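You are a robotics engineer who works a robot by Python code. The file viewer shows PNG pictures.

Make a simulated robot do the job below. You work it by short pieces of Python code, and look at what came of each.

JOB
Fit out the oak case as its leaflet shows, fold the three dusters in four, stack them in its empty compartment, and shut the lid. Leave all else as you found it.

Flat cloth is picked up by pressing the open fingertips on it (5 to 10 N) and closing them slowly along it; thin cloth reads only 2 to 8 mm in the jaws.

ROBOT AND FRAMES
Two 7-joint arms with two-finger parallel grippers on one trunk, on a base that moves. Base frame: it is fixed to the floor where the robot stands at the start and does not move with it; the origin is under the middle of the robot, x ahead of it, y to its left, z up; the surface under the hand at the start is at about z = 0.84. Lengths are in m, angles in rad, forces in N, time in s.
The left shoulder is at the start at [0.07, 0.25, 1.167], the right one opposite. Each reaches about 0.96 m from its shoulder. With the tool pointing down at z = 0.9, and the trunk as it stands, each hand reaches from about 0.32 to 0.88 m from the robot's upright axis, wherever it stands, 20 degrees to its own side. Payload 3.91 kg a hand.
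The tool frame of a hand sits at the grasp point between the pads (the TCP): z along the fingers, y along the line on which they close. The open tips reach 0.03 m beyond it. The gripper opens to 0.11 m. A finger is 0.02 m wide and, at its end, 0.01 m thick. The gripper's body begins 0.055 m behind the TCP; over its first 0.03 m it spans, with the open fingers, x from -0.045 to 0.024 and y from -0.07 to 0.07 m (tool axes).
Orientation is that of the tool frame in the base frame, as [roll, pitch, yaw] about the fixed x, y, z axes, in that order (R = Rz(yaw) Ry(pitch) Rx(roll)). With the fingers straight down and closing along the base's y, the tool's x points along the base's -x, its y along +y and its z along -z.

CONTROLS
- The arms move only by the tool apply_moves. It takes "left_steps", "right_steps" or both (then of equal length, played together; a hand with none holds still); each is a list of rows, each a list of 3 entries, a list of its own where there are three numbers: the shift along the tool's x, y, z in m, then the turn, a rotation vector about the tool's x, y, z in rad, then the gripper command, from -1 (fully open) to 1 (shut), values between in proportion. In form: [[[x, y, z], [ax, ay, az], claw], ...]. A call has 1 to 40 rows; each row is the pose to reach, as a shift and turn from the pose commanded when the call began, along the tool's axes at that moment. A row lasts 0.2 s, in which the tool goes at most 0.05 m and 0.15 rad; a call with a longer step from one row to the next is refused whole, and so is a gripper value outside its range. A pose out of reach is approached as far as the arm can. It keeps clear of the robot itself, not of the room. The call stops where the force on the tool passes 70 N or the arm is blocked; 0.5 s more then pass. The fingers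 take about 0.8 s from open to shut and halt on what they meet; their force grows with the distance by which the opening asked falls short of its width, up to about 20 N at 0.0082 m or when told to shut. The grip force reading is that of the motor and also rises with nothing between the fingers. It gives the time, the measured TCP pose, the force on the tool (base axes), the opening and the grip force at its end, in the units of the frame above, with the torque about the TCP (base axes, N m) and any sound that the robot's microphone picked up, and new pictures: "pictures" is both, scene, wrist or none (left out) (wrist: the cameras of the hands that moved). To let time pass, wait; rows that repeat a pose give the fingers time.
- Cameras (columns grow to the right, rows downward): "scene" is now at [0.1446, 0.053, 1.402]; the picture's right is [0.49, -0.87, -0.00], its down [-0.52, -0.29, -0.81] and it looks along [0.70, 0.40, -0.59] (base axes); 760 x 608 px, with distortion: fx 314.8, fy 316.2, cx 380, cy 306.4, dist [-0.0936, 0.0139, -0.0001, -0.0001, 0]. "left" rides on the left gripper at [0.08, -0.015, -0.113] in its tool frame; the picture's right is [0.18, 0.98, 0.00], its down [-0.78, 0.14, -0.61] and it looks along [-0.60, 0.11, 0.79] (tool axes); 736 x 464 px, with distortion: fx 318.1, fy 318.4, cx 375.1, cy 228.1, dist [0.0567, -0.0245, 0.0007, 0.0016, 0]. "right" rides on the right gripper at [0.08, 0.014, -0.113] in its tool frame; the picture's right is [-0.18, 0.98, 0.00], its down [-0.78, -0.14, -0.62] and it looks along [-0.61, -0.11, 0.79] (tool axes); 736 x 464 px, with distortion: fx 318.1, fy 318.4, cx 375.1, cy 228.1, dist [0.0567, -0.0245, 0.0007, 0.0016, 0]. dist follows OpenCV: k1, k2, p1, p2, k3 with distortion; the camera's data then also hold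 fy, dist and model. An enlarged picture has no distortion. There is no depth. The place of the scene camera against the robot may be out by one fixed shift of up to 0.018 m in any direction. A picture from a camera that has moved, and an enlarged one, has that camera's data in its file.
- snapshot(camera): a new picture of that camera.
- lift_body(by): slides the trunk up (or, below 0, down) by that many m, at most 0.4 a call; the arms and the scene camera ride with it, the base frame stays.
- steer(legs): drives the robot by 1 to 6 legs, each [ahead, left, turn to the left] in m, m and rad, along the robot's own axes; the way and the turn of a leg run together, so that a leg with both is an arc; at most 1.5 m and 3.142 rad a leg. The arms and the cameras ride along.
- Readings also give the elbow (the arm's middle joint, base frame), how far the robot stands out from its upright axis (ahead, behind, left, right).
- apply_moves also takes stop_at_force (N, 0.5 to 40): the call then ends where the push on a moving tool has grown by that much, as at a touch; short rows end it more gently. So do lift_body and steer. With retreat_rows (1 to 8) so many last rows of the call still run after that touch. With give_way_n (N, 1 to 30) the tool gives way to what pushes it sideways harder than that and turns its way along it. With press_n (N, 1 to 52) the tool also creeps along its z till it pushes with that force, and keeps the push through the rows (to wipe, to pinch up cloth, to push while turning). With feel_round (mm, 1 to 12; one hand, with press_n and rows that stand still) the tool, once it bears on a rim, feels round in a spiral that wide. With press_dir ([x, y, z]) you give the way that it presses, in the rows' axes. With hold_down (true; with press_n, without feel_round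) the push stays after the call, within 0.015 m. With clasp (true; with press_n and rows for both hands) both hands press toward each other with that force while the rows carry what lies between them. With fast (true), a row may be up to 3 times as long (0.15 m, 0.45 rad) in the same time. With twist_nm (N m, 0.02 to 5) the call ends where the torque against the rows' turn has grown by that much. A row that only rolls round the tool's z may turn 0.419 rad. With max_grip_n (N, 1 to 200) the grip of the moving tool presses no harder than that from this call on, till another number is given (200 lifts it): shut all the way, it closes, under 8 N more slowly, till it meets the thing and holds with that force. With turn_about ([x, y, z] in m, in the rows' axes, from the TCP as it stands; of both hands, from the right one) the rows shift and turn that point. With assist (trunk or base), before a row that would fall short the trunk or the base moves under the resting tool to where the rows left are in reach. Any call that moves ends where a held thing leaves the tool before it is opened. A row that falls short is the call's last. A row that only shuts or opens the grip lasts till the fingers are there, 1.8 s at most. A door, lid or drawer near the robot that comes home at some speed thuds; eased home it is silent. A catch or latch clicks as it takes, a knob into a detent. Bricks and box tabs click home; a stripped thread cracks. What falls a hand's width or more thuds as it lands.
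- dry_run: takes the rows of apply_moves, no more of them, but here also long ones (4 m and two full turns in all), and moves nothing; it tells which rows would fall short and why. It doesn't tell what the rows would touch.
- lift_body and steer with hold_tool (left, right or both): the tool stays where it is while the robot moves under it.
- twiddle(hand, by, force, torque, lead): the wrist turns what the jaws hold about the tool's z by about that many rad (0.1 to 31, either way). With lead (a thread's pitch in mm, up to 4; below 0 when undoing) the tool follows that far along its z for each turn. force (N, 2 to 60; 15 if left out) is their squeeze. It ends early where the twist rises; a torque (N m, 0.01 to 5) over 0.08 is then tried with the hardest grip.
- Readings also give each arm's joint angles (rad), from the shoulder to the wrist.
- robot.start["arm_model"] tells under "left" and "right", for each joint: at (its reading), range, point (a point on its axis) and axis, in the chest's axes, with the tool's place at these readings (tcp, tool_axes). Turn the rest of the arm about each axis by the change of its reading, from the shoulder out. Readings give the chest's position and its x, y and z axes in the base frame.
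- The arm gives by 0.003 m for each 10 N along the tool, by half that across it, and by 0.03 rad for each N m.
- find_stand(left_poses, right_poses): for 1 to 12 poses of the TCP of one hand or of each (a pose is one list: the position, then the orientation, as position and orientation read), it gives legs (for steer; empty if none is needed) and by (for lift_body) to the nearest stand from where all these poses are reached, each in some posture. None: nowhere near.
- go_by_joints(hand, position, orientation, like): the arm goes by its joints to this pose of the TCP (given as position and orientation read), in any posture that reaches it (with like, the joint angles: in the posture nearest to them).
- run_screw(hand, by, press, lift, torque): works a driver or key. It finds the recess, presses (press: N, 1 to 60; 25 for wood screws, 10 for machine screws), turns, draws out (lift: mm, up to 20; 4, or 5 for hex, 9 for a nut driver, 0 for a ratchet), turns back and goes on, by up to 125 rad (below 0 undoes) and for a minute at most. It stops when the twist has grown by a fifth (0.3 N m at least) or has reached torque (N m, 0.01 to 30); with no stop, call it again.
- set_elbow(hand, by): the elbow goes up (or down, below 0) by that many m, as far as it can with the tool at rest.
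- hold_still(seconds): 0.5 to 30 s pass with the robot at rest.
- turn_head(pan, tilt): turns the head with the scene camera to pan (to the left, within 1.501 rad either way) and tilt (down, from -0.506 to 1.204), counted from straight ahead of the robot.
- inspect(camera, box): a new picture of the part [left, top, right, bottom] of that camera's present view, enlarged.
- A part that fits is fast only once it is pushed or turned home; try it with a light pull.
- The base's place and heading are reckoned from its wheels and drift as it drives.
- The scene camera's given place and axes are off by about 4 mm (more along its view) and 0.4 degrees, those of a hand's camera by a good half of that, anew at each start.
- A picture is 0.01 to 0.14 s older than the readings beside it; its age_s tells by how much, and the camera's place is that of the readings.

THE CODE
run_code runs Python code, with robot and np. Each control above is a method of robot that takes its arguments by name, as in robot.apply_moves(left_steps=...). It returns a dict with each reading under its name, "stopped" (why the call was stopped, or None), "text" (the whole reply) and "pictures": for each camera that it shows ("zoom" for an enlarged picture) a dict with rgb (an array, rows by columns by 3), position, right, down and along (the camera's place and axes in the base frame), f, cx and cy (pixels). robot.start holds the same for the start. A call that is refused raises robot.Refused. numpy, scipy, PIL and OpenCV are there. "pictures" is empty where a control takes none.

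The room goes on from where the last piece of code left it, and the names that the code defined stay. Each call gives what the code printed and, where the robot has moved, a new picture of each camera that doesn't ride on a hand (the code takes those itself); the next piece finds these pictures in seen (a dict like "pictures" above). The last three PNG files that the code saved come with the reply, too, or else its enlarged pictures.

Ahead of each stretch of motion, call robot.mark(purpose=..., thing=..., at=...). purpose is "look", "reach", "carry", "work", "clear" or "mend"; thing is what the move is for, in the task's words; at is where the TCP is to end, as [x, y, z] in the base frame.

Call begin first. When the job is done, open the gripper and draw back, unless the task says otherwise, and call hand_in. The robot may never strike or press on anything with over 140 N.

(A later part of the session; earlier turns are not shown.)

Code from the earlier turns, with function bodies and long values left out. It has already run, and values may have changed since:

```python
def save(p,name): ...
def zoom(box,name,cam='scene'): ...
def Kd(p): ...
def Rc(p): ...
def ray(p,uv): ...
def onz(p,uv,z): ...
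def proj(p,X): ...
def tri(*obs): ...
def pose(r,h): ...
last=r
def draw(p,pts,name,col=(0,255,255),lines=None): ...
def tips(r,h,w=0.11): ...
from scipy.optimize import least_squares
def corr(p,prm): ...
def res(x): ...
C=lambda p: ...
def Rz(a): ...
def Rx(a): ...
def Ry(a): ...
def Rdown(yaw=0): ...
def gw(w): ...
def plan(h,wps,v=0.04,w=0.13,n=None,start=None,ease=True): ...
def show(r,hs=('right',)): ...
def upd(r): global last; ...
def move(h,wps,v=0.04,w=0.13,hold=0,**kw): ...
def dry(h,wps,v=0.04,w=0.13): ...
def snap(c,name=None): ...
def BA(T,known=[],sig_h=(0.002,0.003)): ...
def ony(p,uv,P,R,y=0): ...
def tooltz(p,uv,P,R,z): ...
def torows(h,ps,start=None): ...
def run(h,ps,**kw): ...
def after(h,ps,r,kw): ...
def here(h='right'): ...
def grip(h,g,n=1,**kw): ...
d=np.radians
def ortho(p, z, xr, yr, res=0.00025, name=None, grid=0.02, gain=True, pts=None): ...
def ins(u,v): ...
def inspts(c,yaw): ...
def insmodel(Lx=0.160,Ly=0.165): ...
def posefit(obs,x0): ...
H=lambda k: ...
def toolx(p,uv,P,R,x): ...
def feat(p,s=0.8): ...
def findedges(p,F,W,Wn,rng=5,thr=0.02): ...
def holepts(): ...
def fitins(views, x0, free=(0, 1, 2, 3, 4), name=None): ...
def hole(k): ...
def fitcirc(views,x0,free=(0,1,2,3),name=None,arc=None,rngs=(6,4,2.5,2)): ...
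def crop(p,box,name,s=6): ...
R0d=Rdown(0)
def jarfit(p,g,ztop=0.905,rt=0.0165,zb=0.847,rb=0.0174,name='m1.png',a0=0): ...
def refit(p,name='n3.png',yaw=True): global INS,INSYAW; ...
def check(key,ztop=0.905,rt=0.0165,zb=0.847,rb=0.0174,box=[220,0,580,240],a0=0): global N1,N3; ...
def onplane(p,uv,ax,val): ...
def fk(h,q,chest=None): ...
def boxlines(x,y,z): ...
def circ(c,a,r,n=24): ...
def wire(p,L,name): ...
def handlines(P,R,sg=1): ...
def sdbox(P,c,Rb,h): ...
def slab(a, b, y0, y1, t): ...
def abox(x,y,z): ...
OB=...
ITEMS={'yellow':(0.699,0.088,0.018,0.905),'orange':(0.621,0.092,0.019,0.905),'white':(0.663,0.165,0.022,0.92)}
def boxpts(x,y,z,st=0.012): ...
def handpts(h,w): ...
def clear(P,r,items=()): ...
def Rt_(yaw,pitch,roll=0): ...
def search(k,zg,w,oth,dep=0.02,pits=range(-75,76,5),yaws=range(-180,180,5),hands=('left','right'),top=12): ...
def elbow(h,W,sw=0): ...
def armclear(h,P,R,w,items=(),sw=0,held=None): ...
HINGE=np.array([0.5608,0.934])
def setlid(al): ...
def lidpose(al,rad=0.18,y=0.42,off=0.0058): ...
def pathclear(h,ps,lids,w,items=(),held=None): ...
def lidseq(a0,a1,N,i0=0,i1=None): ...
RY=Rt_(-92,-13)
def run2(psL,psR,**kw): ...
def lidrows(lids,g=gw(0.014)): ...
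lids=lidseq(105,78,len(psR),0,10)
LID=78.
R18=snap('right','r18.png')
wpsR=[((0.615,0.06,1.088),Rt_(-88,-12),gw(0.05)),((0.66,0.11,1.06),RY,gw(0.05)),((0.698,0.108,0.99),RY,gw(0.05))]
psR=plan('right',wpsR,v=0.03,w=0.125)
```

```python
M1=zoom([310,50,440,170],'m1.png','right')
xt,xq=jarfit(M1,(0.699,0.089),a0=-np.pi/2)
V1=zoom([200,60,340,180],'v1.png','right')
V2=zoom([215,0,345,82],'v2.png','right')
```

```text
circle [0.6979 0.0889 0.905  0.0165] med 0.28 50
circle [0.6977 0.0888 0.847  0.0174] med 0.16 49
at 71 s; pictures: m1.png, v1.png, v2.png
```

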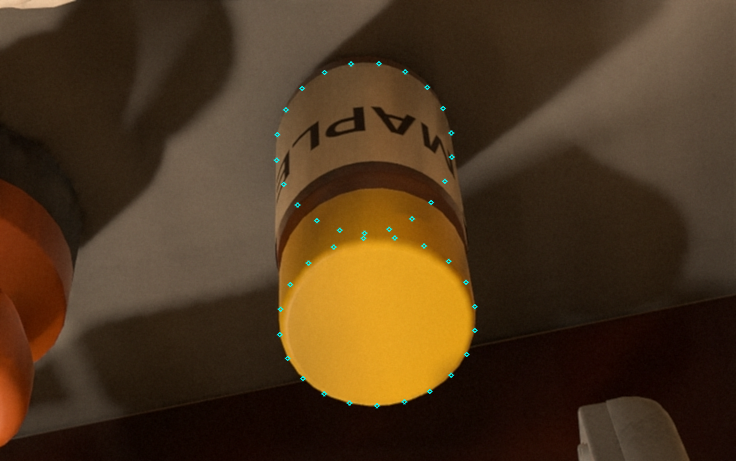

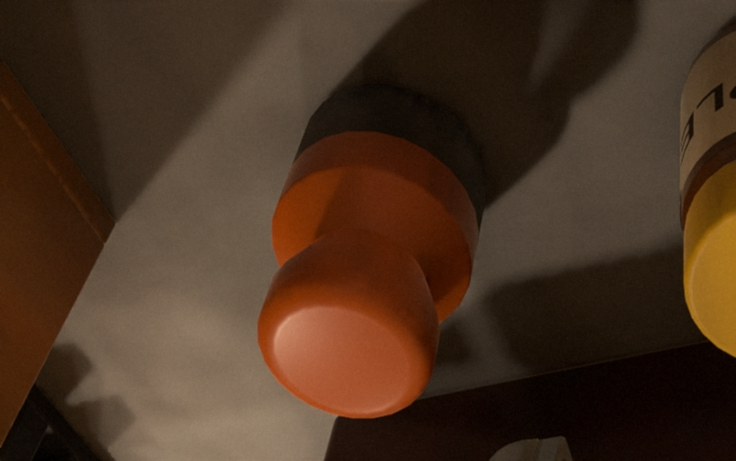

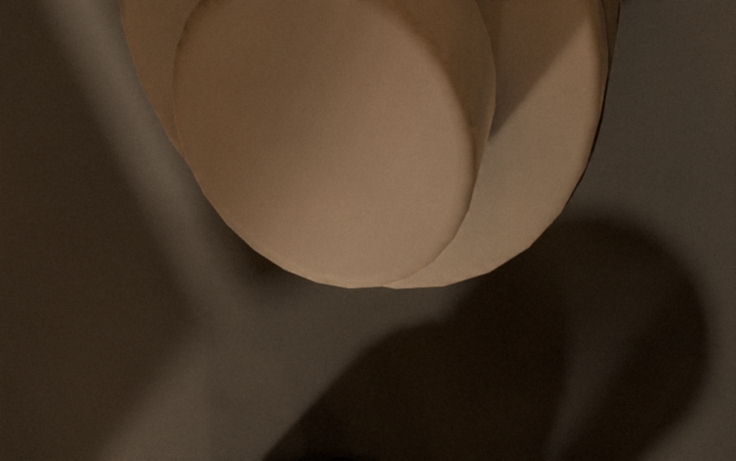

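```python
Gp=np.array([0.6978,0.0888,0.897]);Pg=Gp-RY[:,2]*0.019
psR=plan('right',[(Pg-RY[:,2]*0.035,RY,gw(0.048)),(Pg,RY,gw(0.046))],v=0.025)
pathclear('right',psR,[LID]*40,0.05,('orange','white'))
r=run('right',psR)
grip('right',1.)
PICK=here().copy();PICKR=pose(last,'right')[1]
R20=snap('right','r20.png')
RYp=Rt_(0,-13);hb=hole('yellow');off=-RYp[:,2]*0.019
wpsR=[((0.696,0.10,0.98),RY,1.),((0.66,0.105,1.06),RY,1.),((0.615,0.05,1.088),Rt_(-88,-13),1.),((0.57,-0.035,1.085),Rt_(-65,-13),1.),((0.50,-0.02,1.06),Rt_(-30,-13),1.),((0.485,0.12,1.04),Rt_(-5,-13),1.),((0.505,hb[1]-0.01,1.02),RYp,1.),((hb[0]+off[0],hb[1],0.985),RYp,1.),((hb[0]+off[0],hb[1],PICK[2]+0.036),RYp,1.)]
psR=plan('right',wpsR,v=0.035,w=0.125);psR+=[psR[-1]];lids=lidseq(78,104.5,len(psR),9,17)
OBc=OB.pop('case');pathclear('right',psR,lids,0.033,('orange','white'),held=(0.02,0.055,0.018));OB['case']=OBc
```

```text
5 30:wall 30:wall 25:orange 24:orange 22:orange Lend 0.739
right t 72.4 P [0.6977 0.0935 0.9147] rotv(deg,vs down) [-10.46 -10.05 -91.56] F [-0.6, -0.5, 0.3] T [0.08, -0.08, 0.0] w 0.0458 gf 0.1
   q [1.559, -0.215, -1.785, 0.714, -1.55, 1.606, -0.609] elbow [0.4571, -0.1459, 1.154]
    ["right joints allow a turn about the tool's z of: [3.491, -2.269]"]
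right t 73.0 P [0.6979 0.0932 0.9151] rotv(deg,vs down) [-10.56 -10.14 -91.56] F [-0.1, 0.0, 0.9] T [0.08, -0.08, 0.01] w 0.0317 gf 19.6
   q [1.56, -0.216, -1.785, 0.712, -1.55, 1.607, -0.611] elbow [0.456, -0.145, 1.1538]
    ["right joints allow a turn about the tool's z of: [3.491, -2.269]"]
27 16:table 32:wall 36:wall 40:board 40:board 35:board 29:board 35:board 46:board 39:lid 39:lid 59:lid 59:lid 71:lid 85:lid 86:lid 76:lid 70:lid 70:lid 69:lid 65:lid 57:lid 48:lid 34:lid 31:lid 31:lid 31:lid Lend 0.632
at 73 s; pictures: scene, r20.png
```

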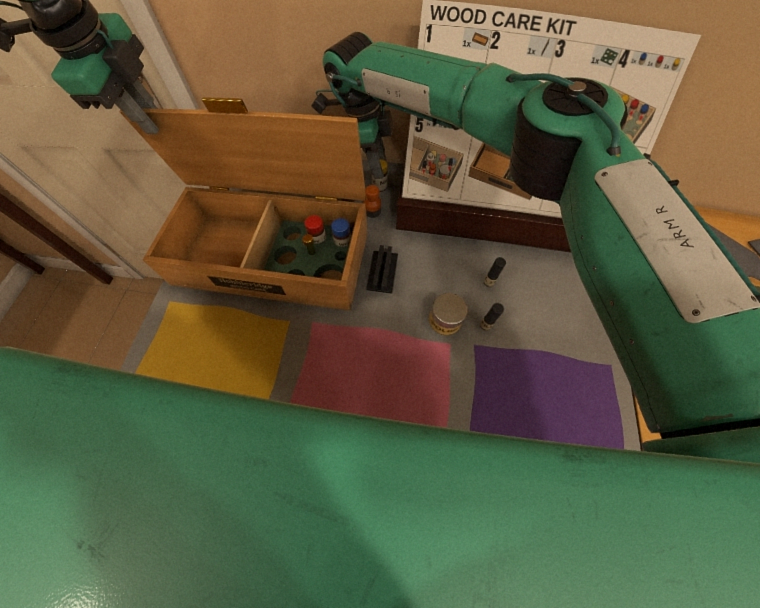

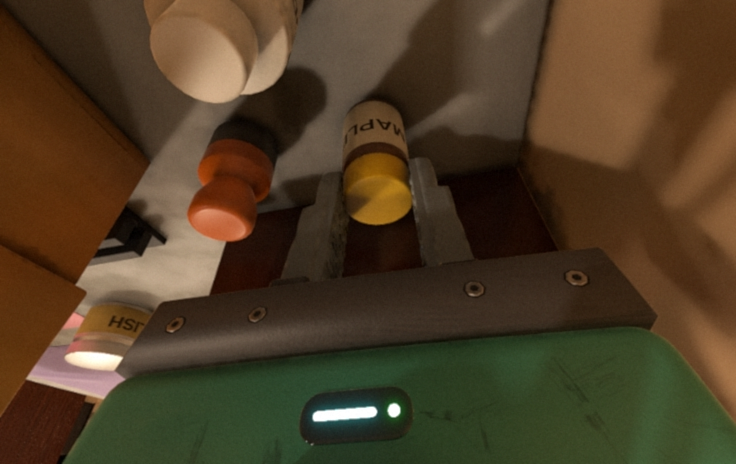

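```python
V3=zoom([160,110,320,250],'v3.png','right')
V4=zoom([130,0,320,120],'v4.png','right')
robot.mark(purpose='carry',thing='yellow jar',at=[hb[0]+off[0],hb[1],0.924])
r=run2(lidrows(lids),psR);LID=104.5
P,R=pose(last,'right')
N3=zoom([200,0,560,240],'n3.png','right'); N1=zoom([300,80,460,240],'n1.png','right')
refit(N3)
dz=here()[2]-PICK[2]
xt,xq=jarfit(N1,here()-off,0.905+dz,0.0165,0.847+dz,0.0174,'n1.png')
hh=hole('yellow');err=hh-xq[:2];print(hh,err,hh-xt[:2])
```

```text
left t 78.6 P [0.6109 0.4196 1.1067] rotv(deg,vs down) [-11.37  11.08 -89.39] F [5.1, -0.7, 0.3] T [0.01, 0.59, -0.18] w 0.0141 gf 0.0
   q [-0.857, 2.356, 0.731, 1.379, 2.187, -1.642, -1.234] elbow [0.3012, 0.5231, 1.3441]
right t 78.6 P [0.5125 0.2399 0.9509] rotv(deg,vs down) [ -0.   -13.18  -0.2 ] F [0.0, 0.0, -0.5] T [0.01, 0.0, 0.0] w 0.0317 gf 20.1
   q [1.634, -0.255, -1.703, 1.344, -1.714, 1.447, -1.52] elbow [0.451, -0.13, 1.1849]
    ["left joints allow a turn about the tool's z of: [1.745, -4.363]", "right joints allow a turn about the tool's z of: [4.712, -1.396]"]
fit [0.4676 0.1905 0.8745] yaw -0.9 scale 1.0 med 0.78 121
circle [0.5154 0.2407 0.9408 0.0165] med 0.47 45
circle [0.5158 0.2402 0.8828 0.0174] med 0.12 50
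[0.5162 0.2416] [0.0003 0.0014] [0.0007 0.0009]
at 79 s; pictures: scene, v4.png, n3.png, n1.png
```

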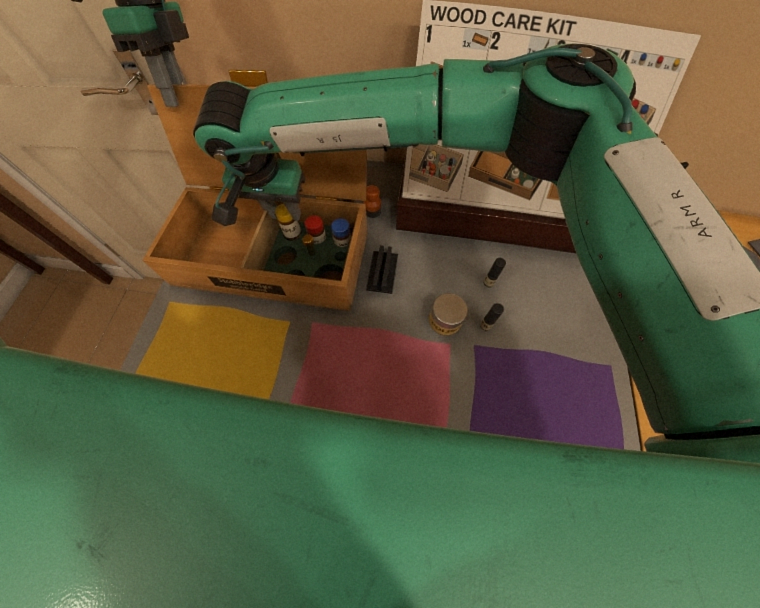

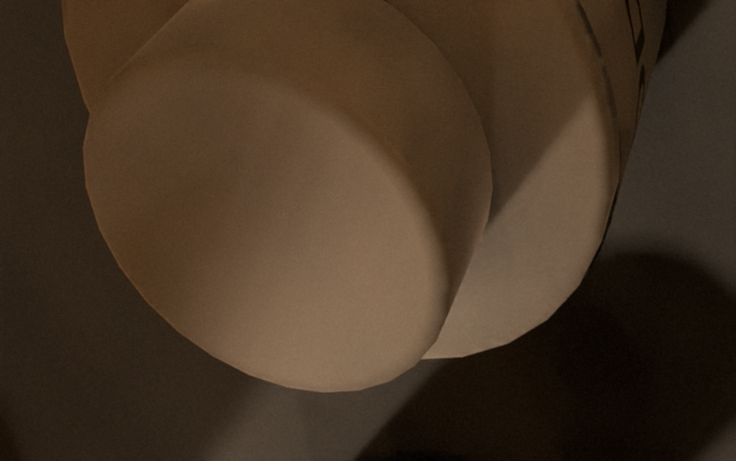

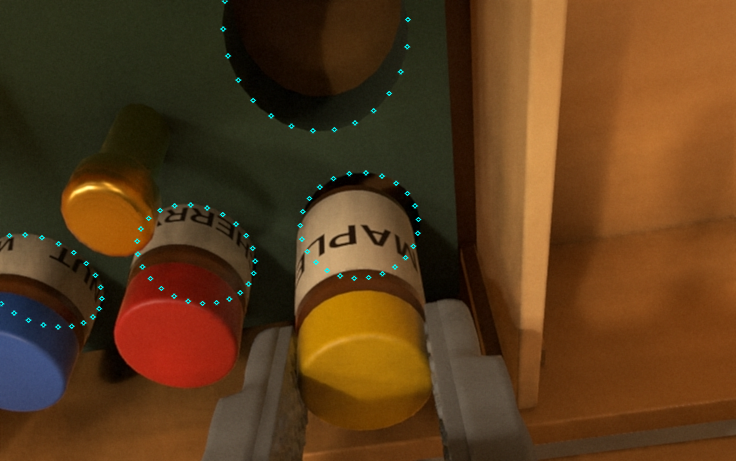

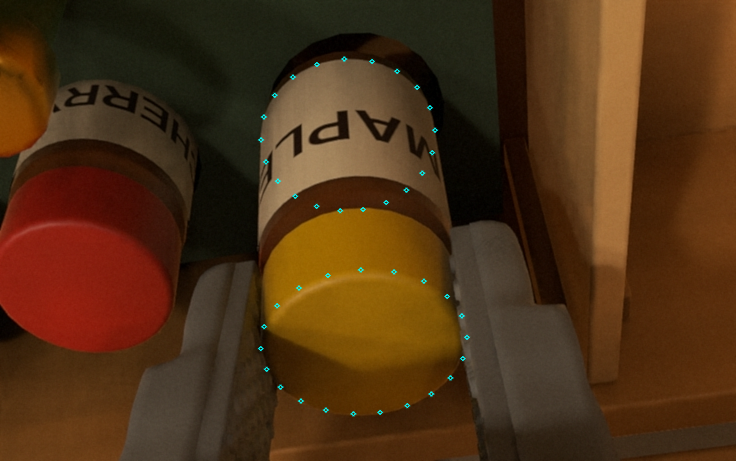

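```python
p=here()
r=move('right',[((p[0]+err[0],p[1]+err[1]-0.0002,p[2]-0.002),RYp,1.),((p[0]+err[0],p[1]+err[1]-0.0002,0.922),RYp,1.)],v=0.005,stop_at_force=3)
if here()[2]<0.928:
    robot.mark(purpose='clear',thing='yellow jar',at=[0.49,0.22,1.02])
    grip('right',gw(0.038))
N2=zoom([250,180,380,290],'n2.png')
# white bottle and dabber
xw=fitcirc([V2,V4],[0.6625,0.168,0.92,0.012],arc=(-3.6,-0.3),rngs=(30,16,8,4,3),name='v4.png')
xo=fitcirc([V1,V3],[0.62,0.094,0.90,0.014],arc=(-3.0,-0.6),rngs=(30,16,8,4,3),name='v3.png')
```

```text
right t 80.6 P [0.5138 0.2416 0.9266] rotv(deg,vs down) [ -0.11 -13.18  -0.22] F [0.3, 0.2, 0.7] T [-0.05, -0.01, -0.02] w 0.0317 gf 19.8
   q [1.6, -0.265, -1.735, 1.326, -1.738, 1.419, -1.517] elbow [0.4511, -0.1261, 1.1722]
STOPPED stopped in row 7 (right hand): the force on the tool changed by as much as was asked; the commanded pose now lies on the row's line, as far along as the tool got
    ["right joints allow a turn about the tool's z of: [4.712, -1.396]", "stopped in row 7 (right hand): the force on the tool changed by as much as was asked; the commanded pose now lies on the row's line, as far along as the tool got"]
right t 81.2 P [0.5129 0.2412 0.9265] rotv(deg,vs down) [ -0.11 -13.18  -0.22] F [-0.2, 0.0, -0.1] T [0.0, -0.01, -0.01] w 0.0376 gf 0.1
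   q [1.6, -0.265, -1.735, 1.33, -1.738, 1.419, -1.515] elbow [0.4511, -0.1261, 1.1722]
    ["right joints allow a turn about the tool's z of: [4.712, -1.396]"]
circle [0.6605 0.1677 0.9083 0.017 ] med 1.13 66
circle [0.6203 0.0922 0.9035 0.0143] med 0.19 99
at 81 s; pictures: scene, n2.png, v4.png, v3.png
```

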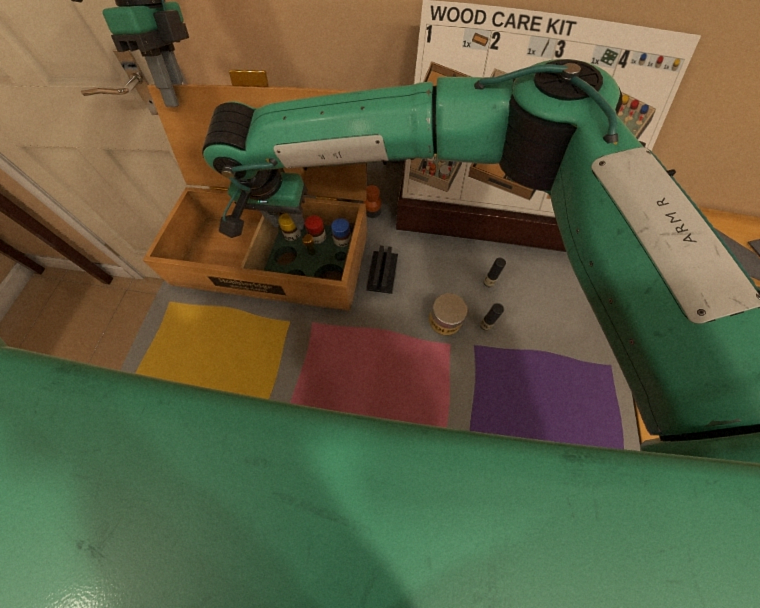

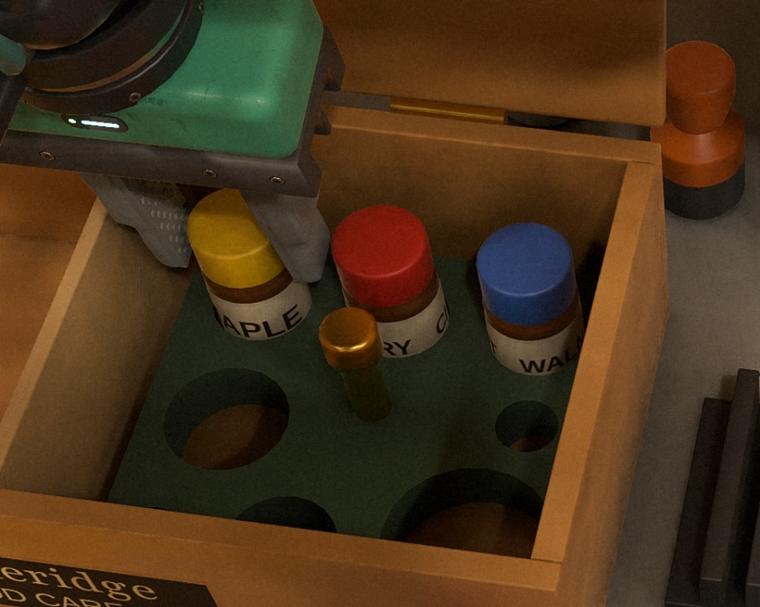

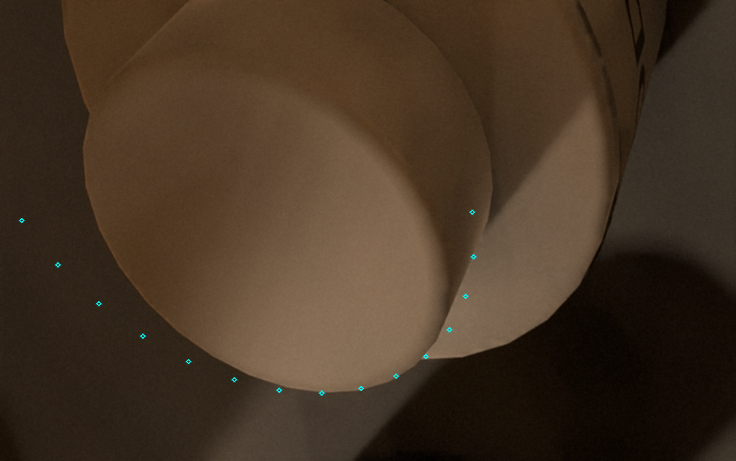

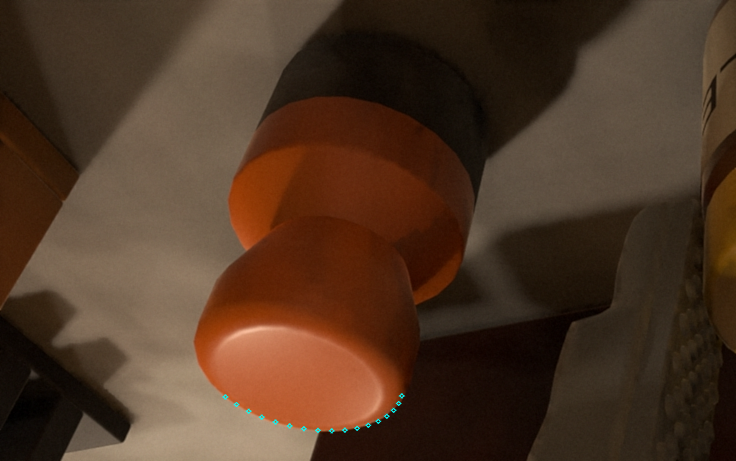

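```python
def circpts(obs,x0,free=(0,1,2,3)):
    x=np.array(x0,float);free=list(free)
    def res(z):
        xx=x.copy();xx[free]=z
        return [np.linalg.norm(onz(p,uv,xx[2])[:2]-xx[:2])-xx[3] for p,uvs in obs for uv in uvs]
    s=least_squares(res,x[free],x_scale=0.001);x[free]=s.x;print('circ',x,(np.abs(s.fun).max()*1000).round(2));return x
xw=circpts([(V4,[(83,160),(100,232),(150,305),(225,365),(325,392),(395,378),(440,325)]),(V2,[(174,110),(188,165),(225,228),(285,272),(360,288),(420,270),(460,225),(476,170)])],[0.662,0.168,0.92,0.012])
xs=circpts([(V4,[(430,358),(500,345),(570,295),(610,215),(615,150),(600,60)]),(V2,[(395,288),(470,279),(530,246),(580,185),(605,100),(600,20),(140,90),(122,15)])],[0.662,0.168,0.89,0.021])
xb=circpts([(V3,[(278,76),(305,48),(350,30),(410,40),(455,75),(485,125)]),(V1,[(305,125),(330,95),(375,83),(430,100),(470,135),(485,180)])],[0.62,0.093,0.846,0.0185],free=(0,1,3))
xm=circpts([(V3,[(262,120),(295,102),(340,96),(400,112),(445,150),(470,195)]),(V1,[(298,158),(325,138),(365,131),(410,143),(450,172),(476,215)])],[xb[0],xb[1],0.86,0.0185],free=(2,3))
L=[]
for z,rr in [(0.846,xb[3]),(xm[2],xm[3]),(0.903,0.0143),(0.897,0.015),(0.885,0.0125)]: L+=circ(np.array([xb[0],xb[1],z]),np.array([0,0,1.]),rr,36)
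wire(V3,L,'v3.png')
U4=zoom([355,175,395,225],'u4.png')
```

```text
circ [0.6632 0.1646 0.9129 0.0121] 0.27
circ [0.6626 0.1641 0.888  0.0217] 0.31
circ [0.6214 0.0946 0.846  0.018 ] 1.25
circ [0.6214 0.0946 0.8635 0.0176] 0.65
at 81 s; pictures: v3.png, u4.png
```

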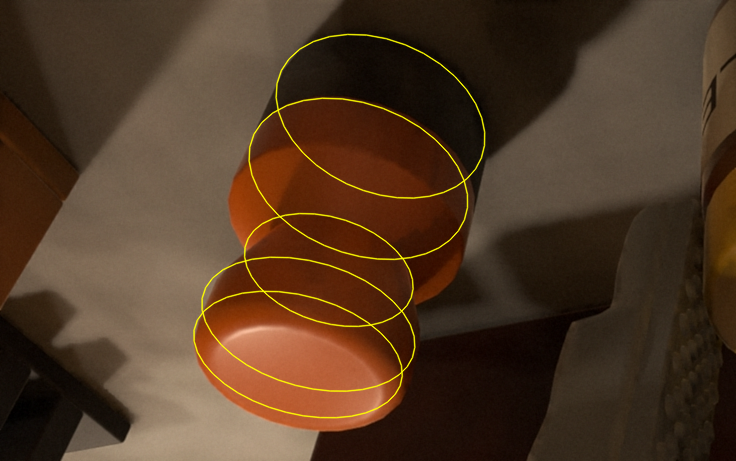

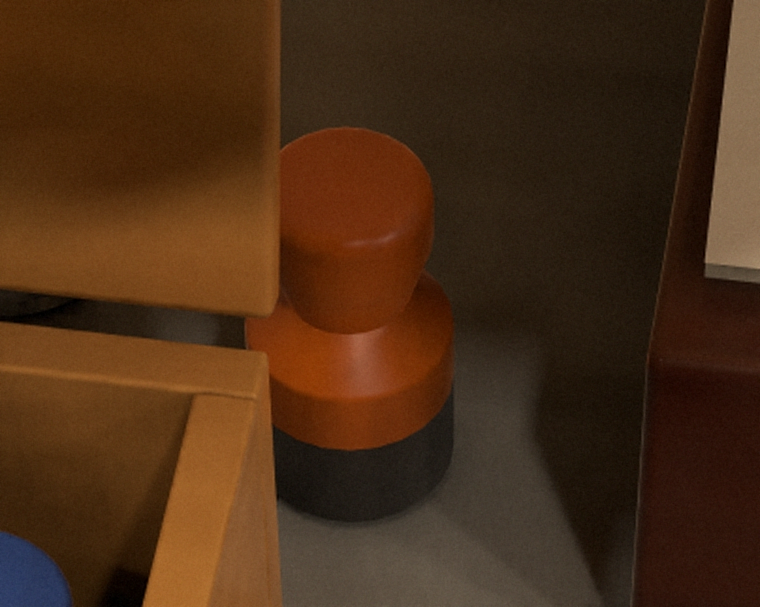

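```python
ITEMS['white']=(0.663,0.1645,0.022,0.914);ITEMS['orange']=(0.6205,0.0925,0.019,0.906)
p=here()
wpsR=[((p[0]-0.004,p[1],0.99),RYp,gw(0.04)),((0.51,0.215,1.12),Rt_(0,-7),gw(0.045)),((0.555,0.19,1.185),R0d,gw(0.05)),((0.635,0.168,1.175),R0d,gw(0.05)),((0.662,0.1645,1.09),R0d,gw(0.05)),((0.663,0.1645,0.975),R0d,gw(0.05))]
psR=plan('right',wpsR,v=0.035,w=0.125);lids=lidseq(104.5,60,len(psR),7,15)
print(np.abs(np.diff(lids)).max()*np.pi/180)
OBc=OB.pop('case');pathclear('right',psR,lids,0.05,('orange','white'));OB['case']=OBc
print(robot.dry_run(right_steps=torows('right',psR),left_steps=torows('left',lidrows(lids)))['text'])
```

```text
0.11983798799582158
18 37:lid 39:lid 48:lid 57:lid 66:lid 74:lid 78:lid 55:tab 27:tab 36:lid 77:lid 97:wall 85:wall 76:board 74:board 74:board 46:white 31:white Lend 0.721
every row is in reach
at 81 s; pictures: scene
```

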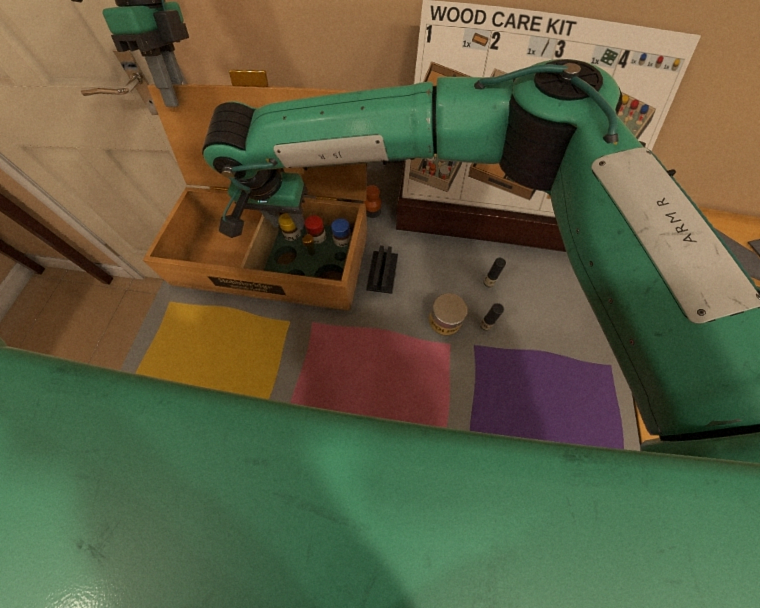

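```python
robot.mark(purpose='reach',thing='white bottle (left hand tips the lid out of the way)',at=[0.663,0.1645,0.926])
r=run2(lidrows(lids),psR);LID=60.
R21=snap('right','r21.png')
M1=zoom([310,70,440,200],'m1.png','right')
xt,xq=jarfit(M1,(0.663,0.1645),ztop=0.913,rt=0.0121,zb=0.846,rb=0.0213)
```

```text
left t 85.6 P [0.4757 0.4198 1.0919] rotv(deg,vs down) [ 23.59 -23.86 -87.47] F [3.7, -0.1, 0.1] T [-0.1, 0.5, -0.1] w 0.0142 gf 0.4
   q [-0.332, 1.62, 0.613, 2.274, 1.431, -1.36, -0.817] elbow [0.095, 0.6491, 1.1871]
right t 85.6 P [0.6638 0.1647 0.9748] rotv(deg,vs down) [ 0.02 -0.11 -0.09] F [-0.2, 0.1, -0.2] T [-0.02, -0.02, 0.0] w 0.0483 gf 0.0
   q [1.611, -0.206, -1.635, 0.843, -1.496, 1.538, -2.094] elbow [0.4571, -0.149, 1.1769]
    ["left joints allow a turn about the tool's z of: [2.094, -3.84]", "right joints allow a turn about the tool's z of: [5.061, -0.873]"]
circle [0.6644 0.1654 0.913  0.0121] med 0.27 47
circle [0.6632 0.1657 0.846  0.0213] med 0.42 50
at 86 s; pictures: scene, r21.png, m1.png
```

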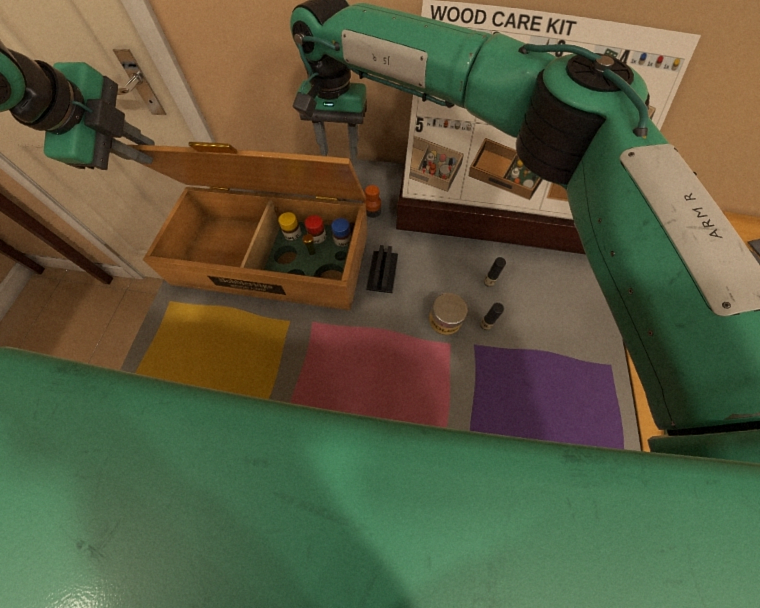

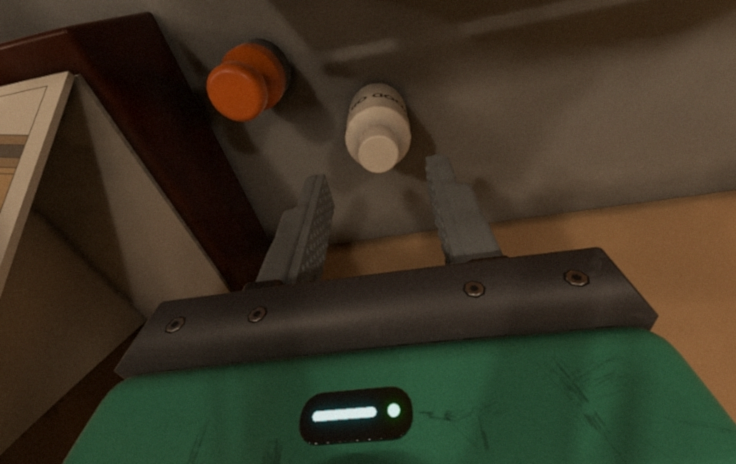

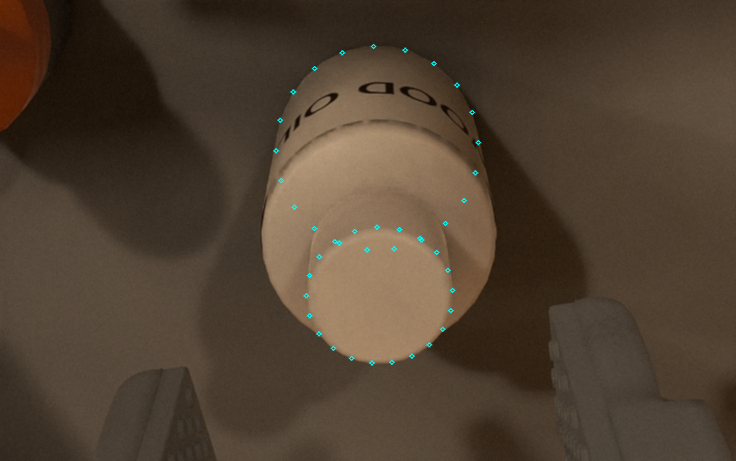

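```python
r=move('right',[((0.6635,0.1655,0.926),R0d,gw(0.04))],v=0.025)
grip('right',1.)
PICK=here().copy();hb=hole('white')
wpsR=[((0.6635,0.1655,1.03),R0d,1.),((0.65,0.17,1.17),R0d,1.),((0.575,0.18,1.235),R0d,1.),((0.48,0.195,1.215),R0d,1.),((0.455,0.22,1.11),R0d,1.),((hb[0],hb[1],1.02),R0d,1.),((hb[0],hb[1],PICK[2]+0.037),R0d,1.)]
psR=plan('right',wpsR,v=0.038,w=0.125);psR+=[psR[-1]];lids=lidseq(60,92,len(psR),7,13)
print(np.abs(np.diff(lids)).max()*np.pi/180)
OBc=OB.pop('case');pathclear('right',psR,lids,0.025,('orange',),held=(0.02,0.062,0.022));OB['case']=OBc
print(robot.dry_run(right_steps=torows('right',psR),left_steps=torows('left',lidrows(lids)))['text'])
```

```text
right t 86.6 P [0.6635 0.1653 0.9261] rotv(deg,vs down) [-0.09 -0.11 -0.09] F [-0.4, 0.2, -0.1] T [-0.04, -0.05, 0.01] w 0.0403 gf 0.1
   q [1.545, -0.215, -1.672, 0.829, -1.529, 1.48, -2.098] elbow [0.456, -0.1461, 1.151]
    ["right joints allow a turn about the tool's z of: [5.061, -0.873]"]
right t 87.2 P [0.6641 0.1651 0.926 ] rotv(deg,vs down) [-0.09  0.   -0.09] F [0.0, -0.5, 0.1] T [0.03, -0.05, 0.01] w 0.0227 gf 19.9
   q [1.545, -0.216, -1.672, 0.824, -1.529, 1.482, -2.1] elbow [0.4559, -0.1451, 1.151]
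    ["right joints allow a turn about the tool's z of: [5.061, -0.873]"]
0.11376961050037113
21 17:table 45:orange 62:orange 75:board 80:board 86:wall 92:wall 109:wall 87:lid 47:lid 29:lid 55:lid 76:lid 84:lid 77:tab 67:tab 61:tab 58:lid 51:table 34:table 34:table Lend 0.627
every row is in reach
at 87 s; pictures: scene
```

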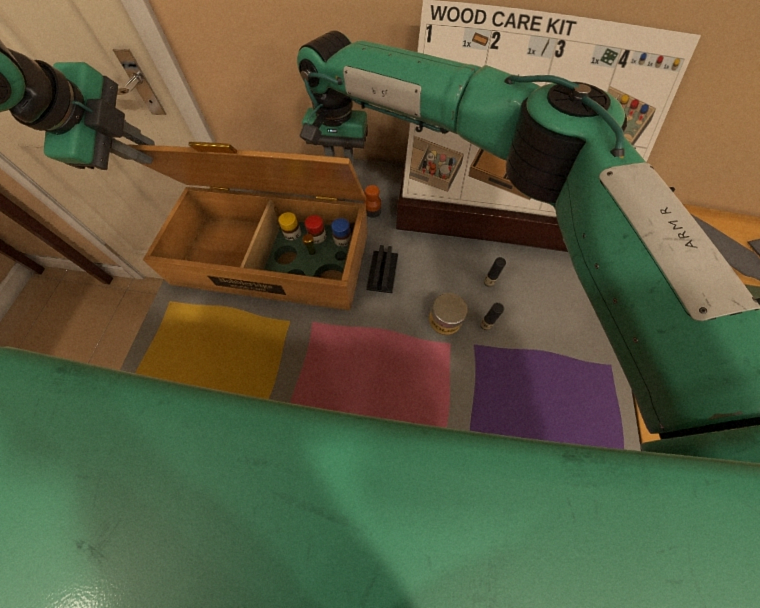

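```python
robot.mark(purpose='carry',thing='white bottle',at=[hb[0],hb[1],0.935])
r=run2(lidrows(lids),psR);LID=92.
err=check('white',ztop=0.9145,rt=0.0121,zb=0.846,rb=0.0212,box=[170,0,530,240])
```

```text
left t 91.6 P [0.5728 0.4201 1.1141] rotv(deg,vs down) [ -1.56   1.38 -89.98] F [4.6, -0.9, 0.5] T [0.02, 0.55, -0.14] w 0.0141 gf 0.1
   q [-0.665, 2.211, 0.663, 1.658, 2.066, -1.457, -1.115] elbow [0.236, 0.563, 1.3499]
right t 91.6 P [0.4621 0.2417 0.9629] rotv(deg,vs down) [ 0.09 -0.17 -0.02] F [-0.5, 0.1, -1.1] T [-0.01, -0.05, 0.0] w 0.0227 gf 19.7
   q [1.66, -0.255, -1.682, 1.363, -1.464, 1.454, -1.534] elbow [0.451, -0.13, 1.1949]
    ["left joints allow a turn about the tool's z of: [1.92, -4.363]", "right joints allow a turn about the tool's z of: [4.538, -1.396]"]
fit [0.4682 0.1909 0.8745] yaw -0.75 scale 1.0 med 0.7 275
circle [0.4621 0.2419 0.9514 0.0121] med 0.38 44
circle [0.4612 0.2424 0.8829 0.0212] med 0.3 50
hole [0.4636 0.241 ] err base [ 0.0024 -0.0014] err top [ 0.0015 -0.0009]
at 92 s; pictures: scene, n3.png, n1.png
```

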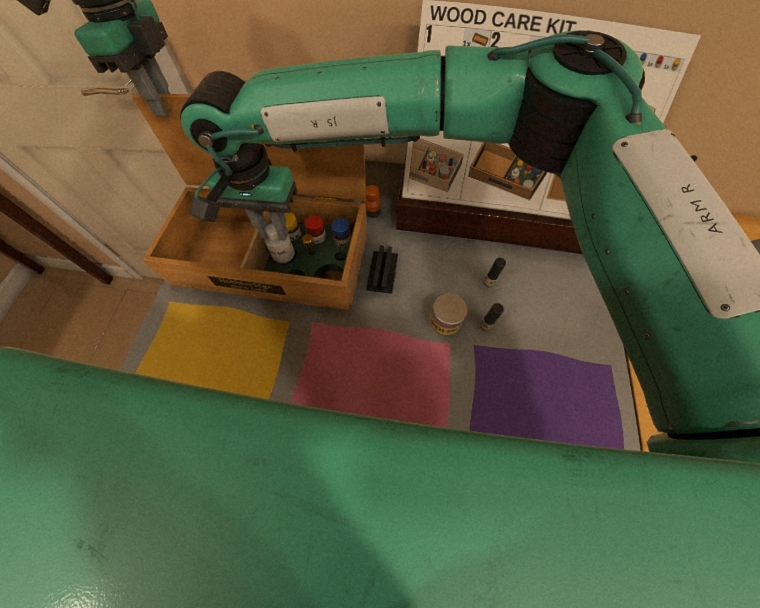

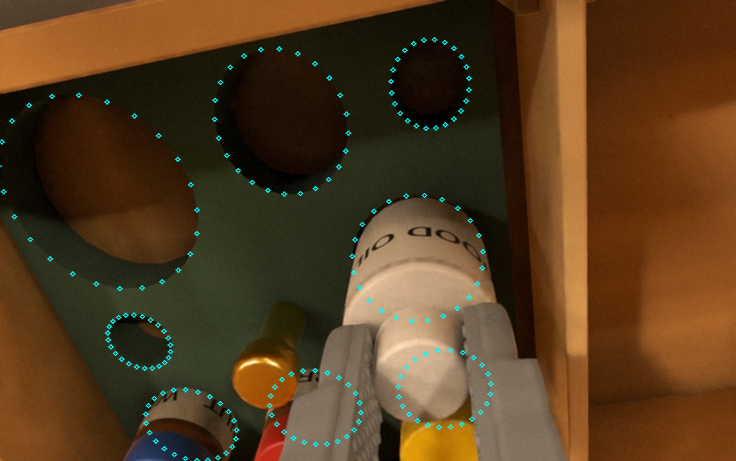

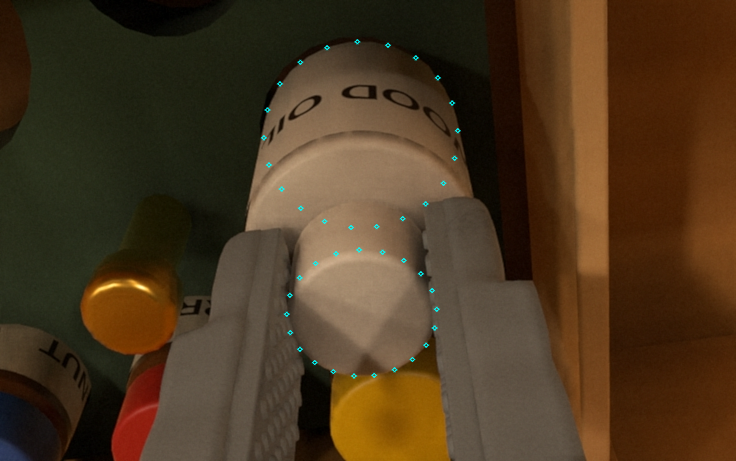

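```python
def seat(err,R,zend,zok,wopen,thing):
    p=here()
    r=move('right',[((p[0]+err[0],p[1]+err[1],p[2]-0.002),R,1.),((p[0]+err[0],p[1]+err[1],zend),R,1.)],v=0.005,stop_at_force=3)
    if here()[2]<zok:
        q=here();robot.mark(purpose='clear',thing=thing,at=[q[0],q[1],1.0])
        grip('right',gw(wopen))
    else: print('NOT SEATED')
seat(np.array([0.0021,-0.0012]),R0d,0.932,0.940,0.032,'white bottle')
N2=zoom([240,180,380,295],'n2.png')
```

```text
right t 93.8 P [0.4646 0.2398 0.9372] rotv(deg,vs down) [ 0.09 -0.17 -0.02] F [0.3, 0.5, 0.1] T [-0.01, 0.02, 0.0] w 0.0227 gf 20.0
   q [1.625, -0.255, -1.716, 1.358, -1.492, 1.422, -1.538] elbow [0.4519, -0.13, 1.181]
STOPPED stopped in row 8 (right hand): the force on the tool changed by as much as was asked; the commanded pose now lies on the row's line, as far along as the tool got
    ["right joints allow a turn about the tool's z of: [4.538, -1.396]", "stopped in row 8 (right hand): the force on the tool changed by as much as was asked; the commanded pose now lies on the row's line, as far along as the tool got"]
right t 94.6 P [0.4649 0.2395 0.9371] rotv(deg,vs down) [ 0.09 -0.11 -0.02] F [-0.1, 0.0, 0.1] T [0.0, -0.01, -0.01] w 0.0318 gf 0.0
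   q [1.625, -0.255, -1.716, 1.358, -1.492, 1.424, -1.539] elbow [0.4519, -0.13, 1.181]
    ["right joints allow a turn about the tool's z of: [4.538, -1.396]"]
at 95 s; pictures: scene, n2.png
```

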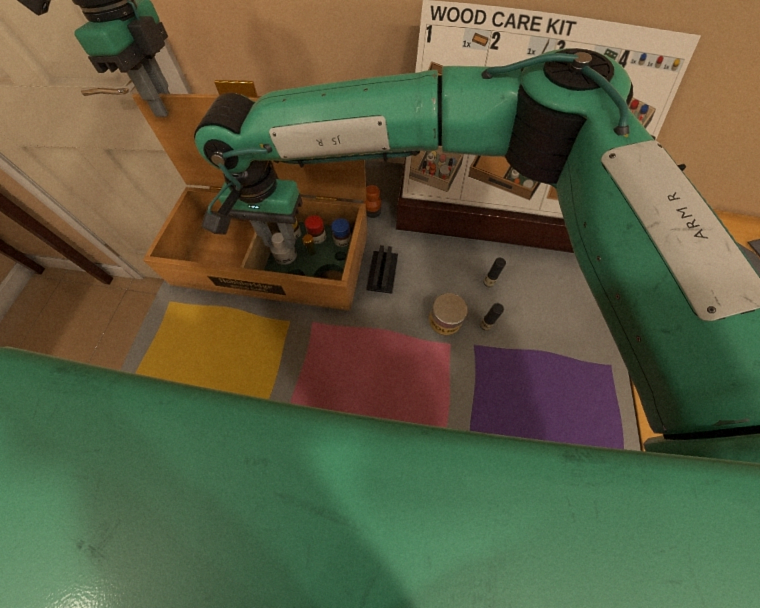

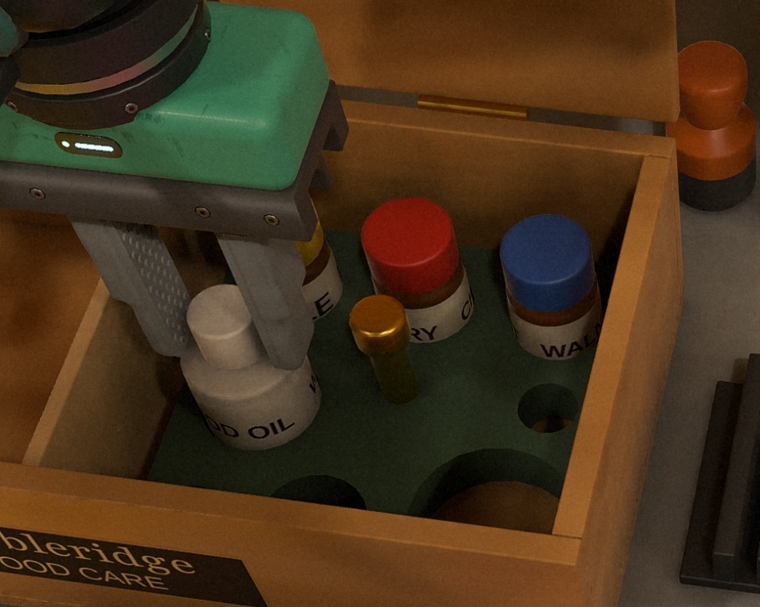

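```python
for al in (55,48,40):
    setlid(al);out=[]
    for yaw in range(-120,1,5):
        for pit in range(-20,21,5):
            R=Rt_(yaw,pit);P=np.array([0.6205,0.0925,0.898])-R[:,2]*0.019
            c=armclear('right',P,R,0.04);out.append((round(c[0],4),c[1],yaw,pit))
    out.sort(key=lambda t:-t[0]);print(al,out[:6],[t for t in out if t[3]==0][:3])
print(robot.dry_run(left_steps=torows('left',lidrows([80,70,60,50,45,40])))['text'])
```

```text
55 [(0.0164, 'lid', -120, -20), (0.0155, 'lid', -115, -20), (0.015, 'lid', -110, -20), (0.0149, 'lid', -105, -20), (0.0144, 'lid', -50, -5), (0.0128, 'lid', -105, -15)] [(0.0122, 'lid', -60, 0), (0.0106, 'lid', -90, 0), (0.0104, 'lid', -95, 0)]
48 [(0.0212, 'lid', -120, -20), (0.0204, 'lid', -115, -20), (0.0199, 'lid', -110, -20), (0.0173, 'lid', -105, -15), (0.0171, 'lid', -110, -15), (0.0169, 'lid', -115, -15)] [(0.0142, 'lid', -90, 0), (0.013, 'board', -60, 0), (0.0128, 'lid', -85, 0)]
40 [(0.023, 'lid', -115, -20), (0.0217, 'board', -120, -20), (0.0211, 'lid', -110, -20), (0.0202, 'lid', -110, -15), (0.0197, 'board', -115, -15), (0.0192, 'lid', -105, -15)] [(0.0167, 'lid', -85, 0), (0.0165, 'board', -90, 0), (0.0158, 'lid', -80, 0)]
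left hand would fall short: row 6 (row 6: joint 4 at its end (1 is at the shoulder); short by 0.007 m and 0.035 rad; the last pose is in reach with the trunk moved by -0.1 m; with assist the robot looks for a place from which the rows are in reach)
at 95 s; pictures: scene
```

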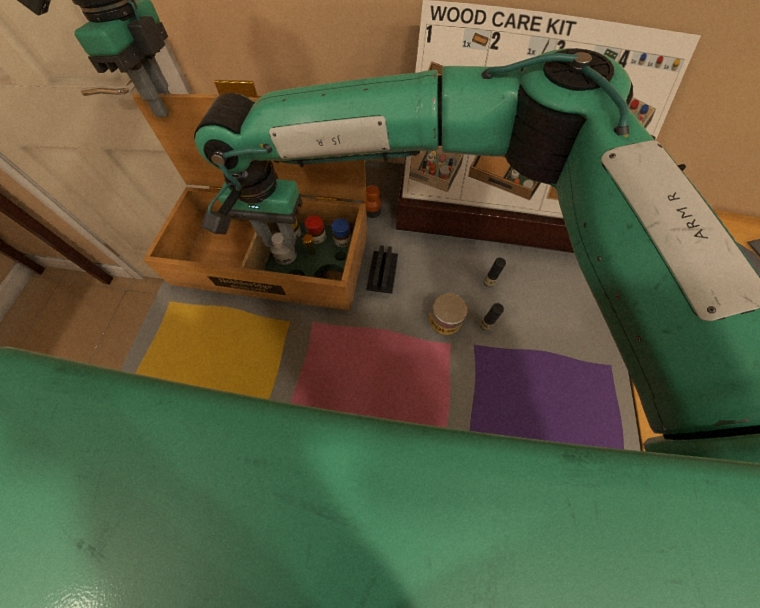

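```python
RO=Rt_(-90,0);p=here()
wpsR=[((p[0],p[1],0.99),R0d,gw(0.034)),((0.46,0.13,1.05),Rt_(-15,0),gw(0.04)),((0.50,0.015,1.075),Rt_(-45,0),gw(0.042)),((0.58,0.03,1.08),Rt_(-75,0),gw(0.042)),((0.618,0.09,1.06),RO,gw(0.042)),((0.6205,0.0925,0.975),RO,gw(0.042))]
psR=plan('right',wpsR,v=0.03,w=0.125);lids=lidseq(92,48,len(psR),8,17)
print(np.abs(np.diff(lids)).max()*np.pi/180)
OBc=OB.pop('case');pathclear('right',psR,lids,0.042,('orange',));OB['case']=OBc
print(robot.dry_run(right_steps=torows('right',psR),left_steps=torows('left',lidrows(lids)))['text'])
```

```text
0.10639565426423585
21 55:lid 56:lid 54:lid 52:lid 51:lid 50:lid 45:lid 35:lid 23:lid 30:lid 23:lid 43:lid 61:lid 71:board 55:board 40:board 36:board 30:board 20:board 16:board 16:board Lend 0.647
every row is in reach
at 95 s; pictures: scene
```

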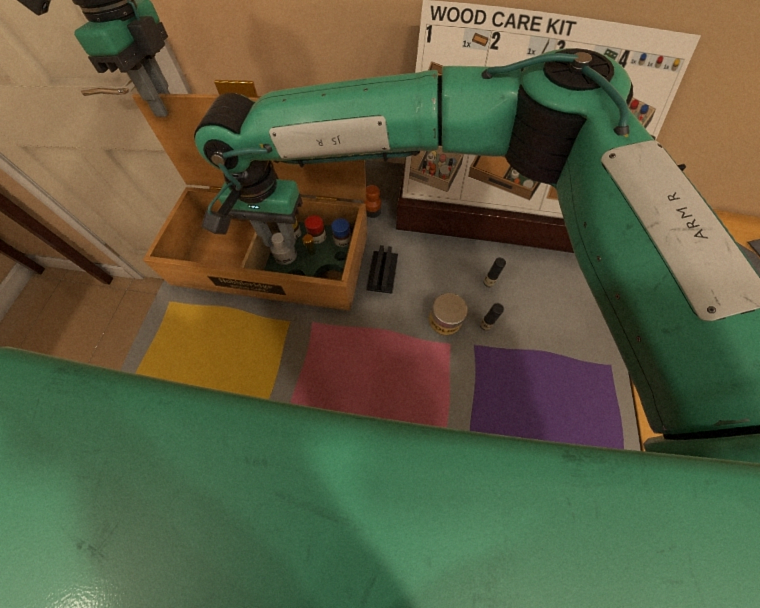

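```python
lids=lidseq(92,48,len(psR),9,18)
OBc=OB.pop('case');pathclear('right',psR,lids,0.042,('orange',));OB['case']=OBc
robot.mark(purpose='reach',thing='orange dabber (left hand tips the lid out of the way)',at=[0.6205,0.0925,0.917])
r=run2(lidrows(lids),psR);LID=48.
R22=snap('right','r22.png')
M1=zoom([310,70,440,200],'m1.png','right')
xt,xq=jarfit(M1,(0.6205,0.0925),ztop=0.9035,rt=0.0143,zb=0.846,rb=0.0185,a0=-np.pi/2)
```

```text
21 55:lid 56:lid 54:lid 52:lid 51:lid 50:lid 45:lid 35:lid 29:lid 39:lid 26:lid 31:lid 55:lid 69:lid 55:board 40:board 36:board 30:board 20:board 16:board 16:board Lend 0.647
left t 99.3 P [0.4444 0.4198 1.0712] rotv(deg,vs down) [ 32.83 -32.83 -85.58] F [3.3, -1.0, 0.1] T [-0.05, 0.4, -0.02] w 0.0144 gf 0.7
   q [-0.264, 1.281, 0.614, 2.45, 1.155, -1.443, -0.88] elbow [0.0589, 0.6369, 1.0592]
right t 99.3 P [0.6201 0.0924 0.9746] rotv(deg,vs down) [  0.24   0.3  -90.1 ] F [-0.1, -0.2, 0.3] T [0.04, -0.04, -0.01] w 0.0408 gf 0.1
   q [1.709, 0.04, -1.766, 1.274, -1.382, 1.424, -0.363] elbow [0.4671, -0.2469, 1.2139]
    ["left joints allow a turn about the tool's z of: [2.094, -4.189]", "right joints allow a turn about the tool's z of: [3.491, -2.618]"]
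circle [0.6239 0.0924 0.9035 0.0143] med 0.52 49
circle [0.6244 0.0939 0.846  0.0185] med 0.32 44
at 99 s; pictures: scene, r22.png, m1.png
```

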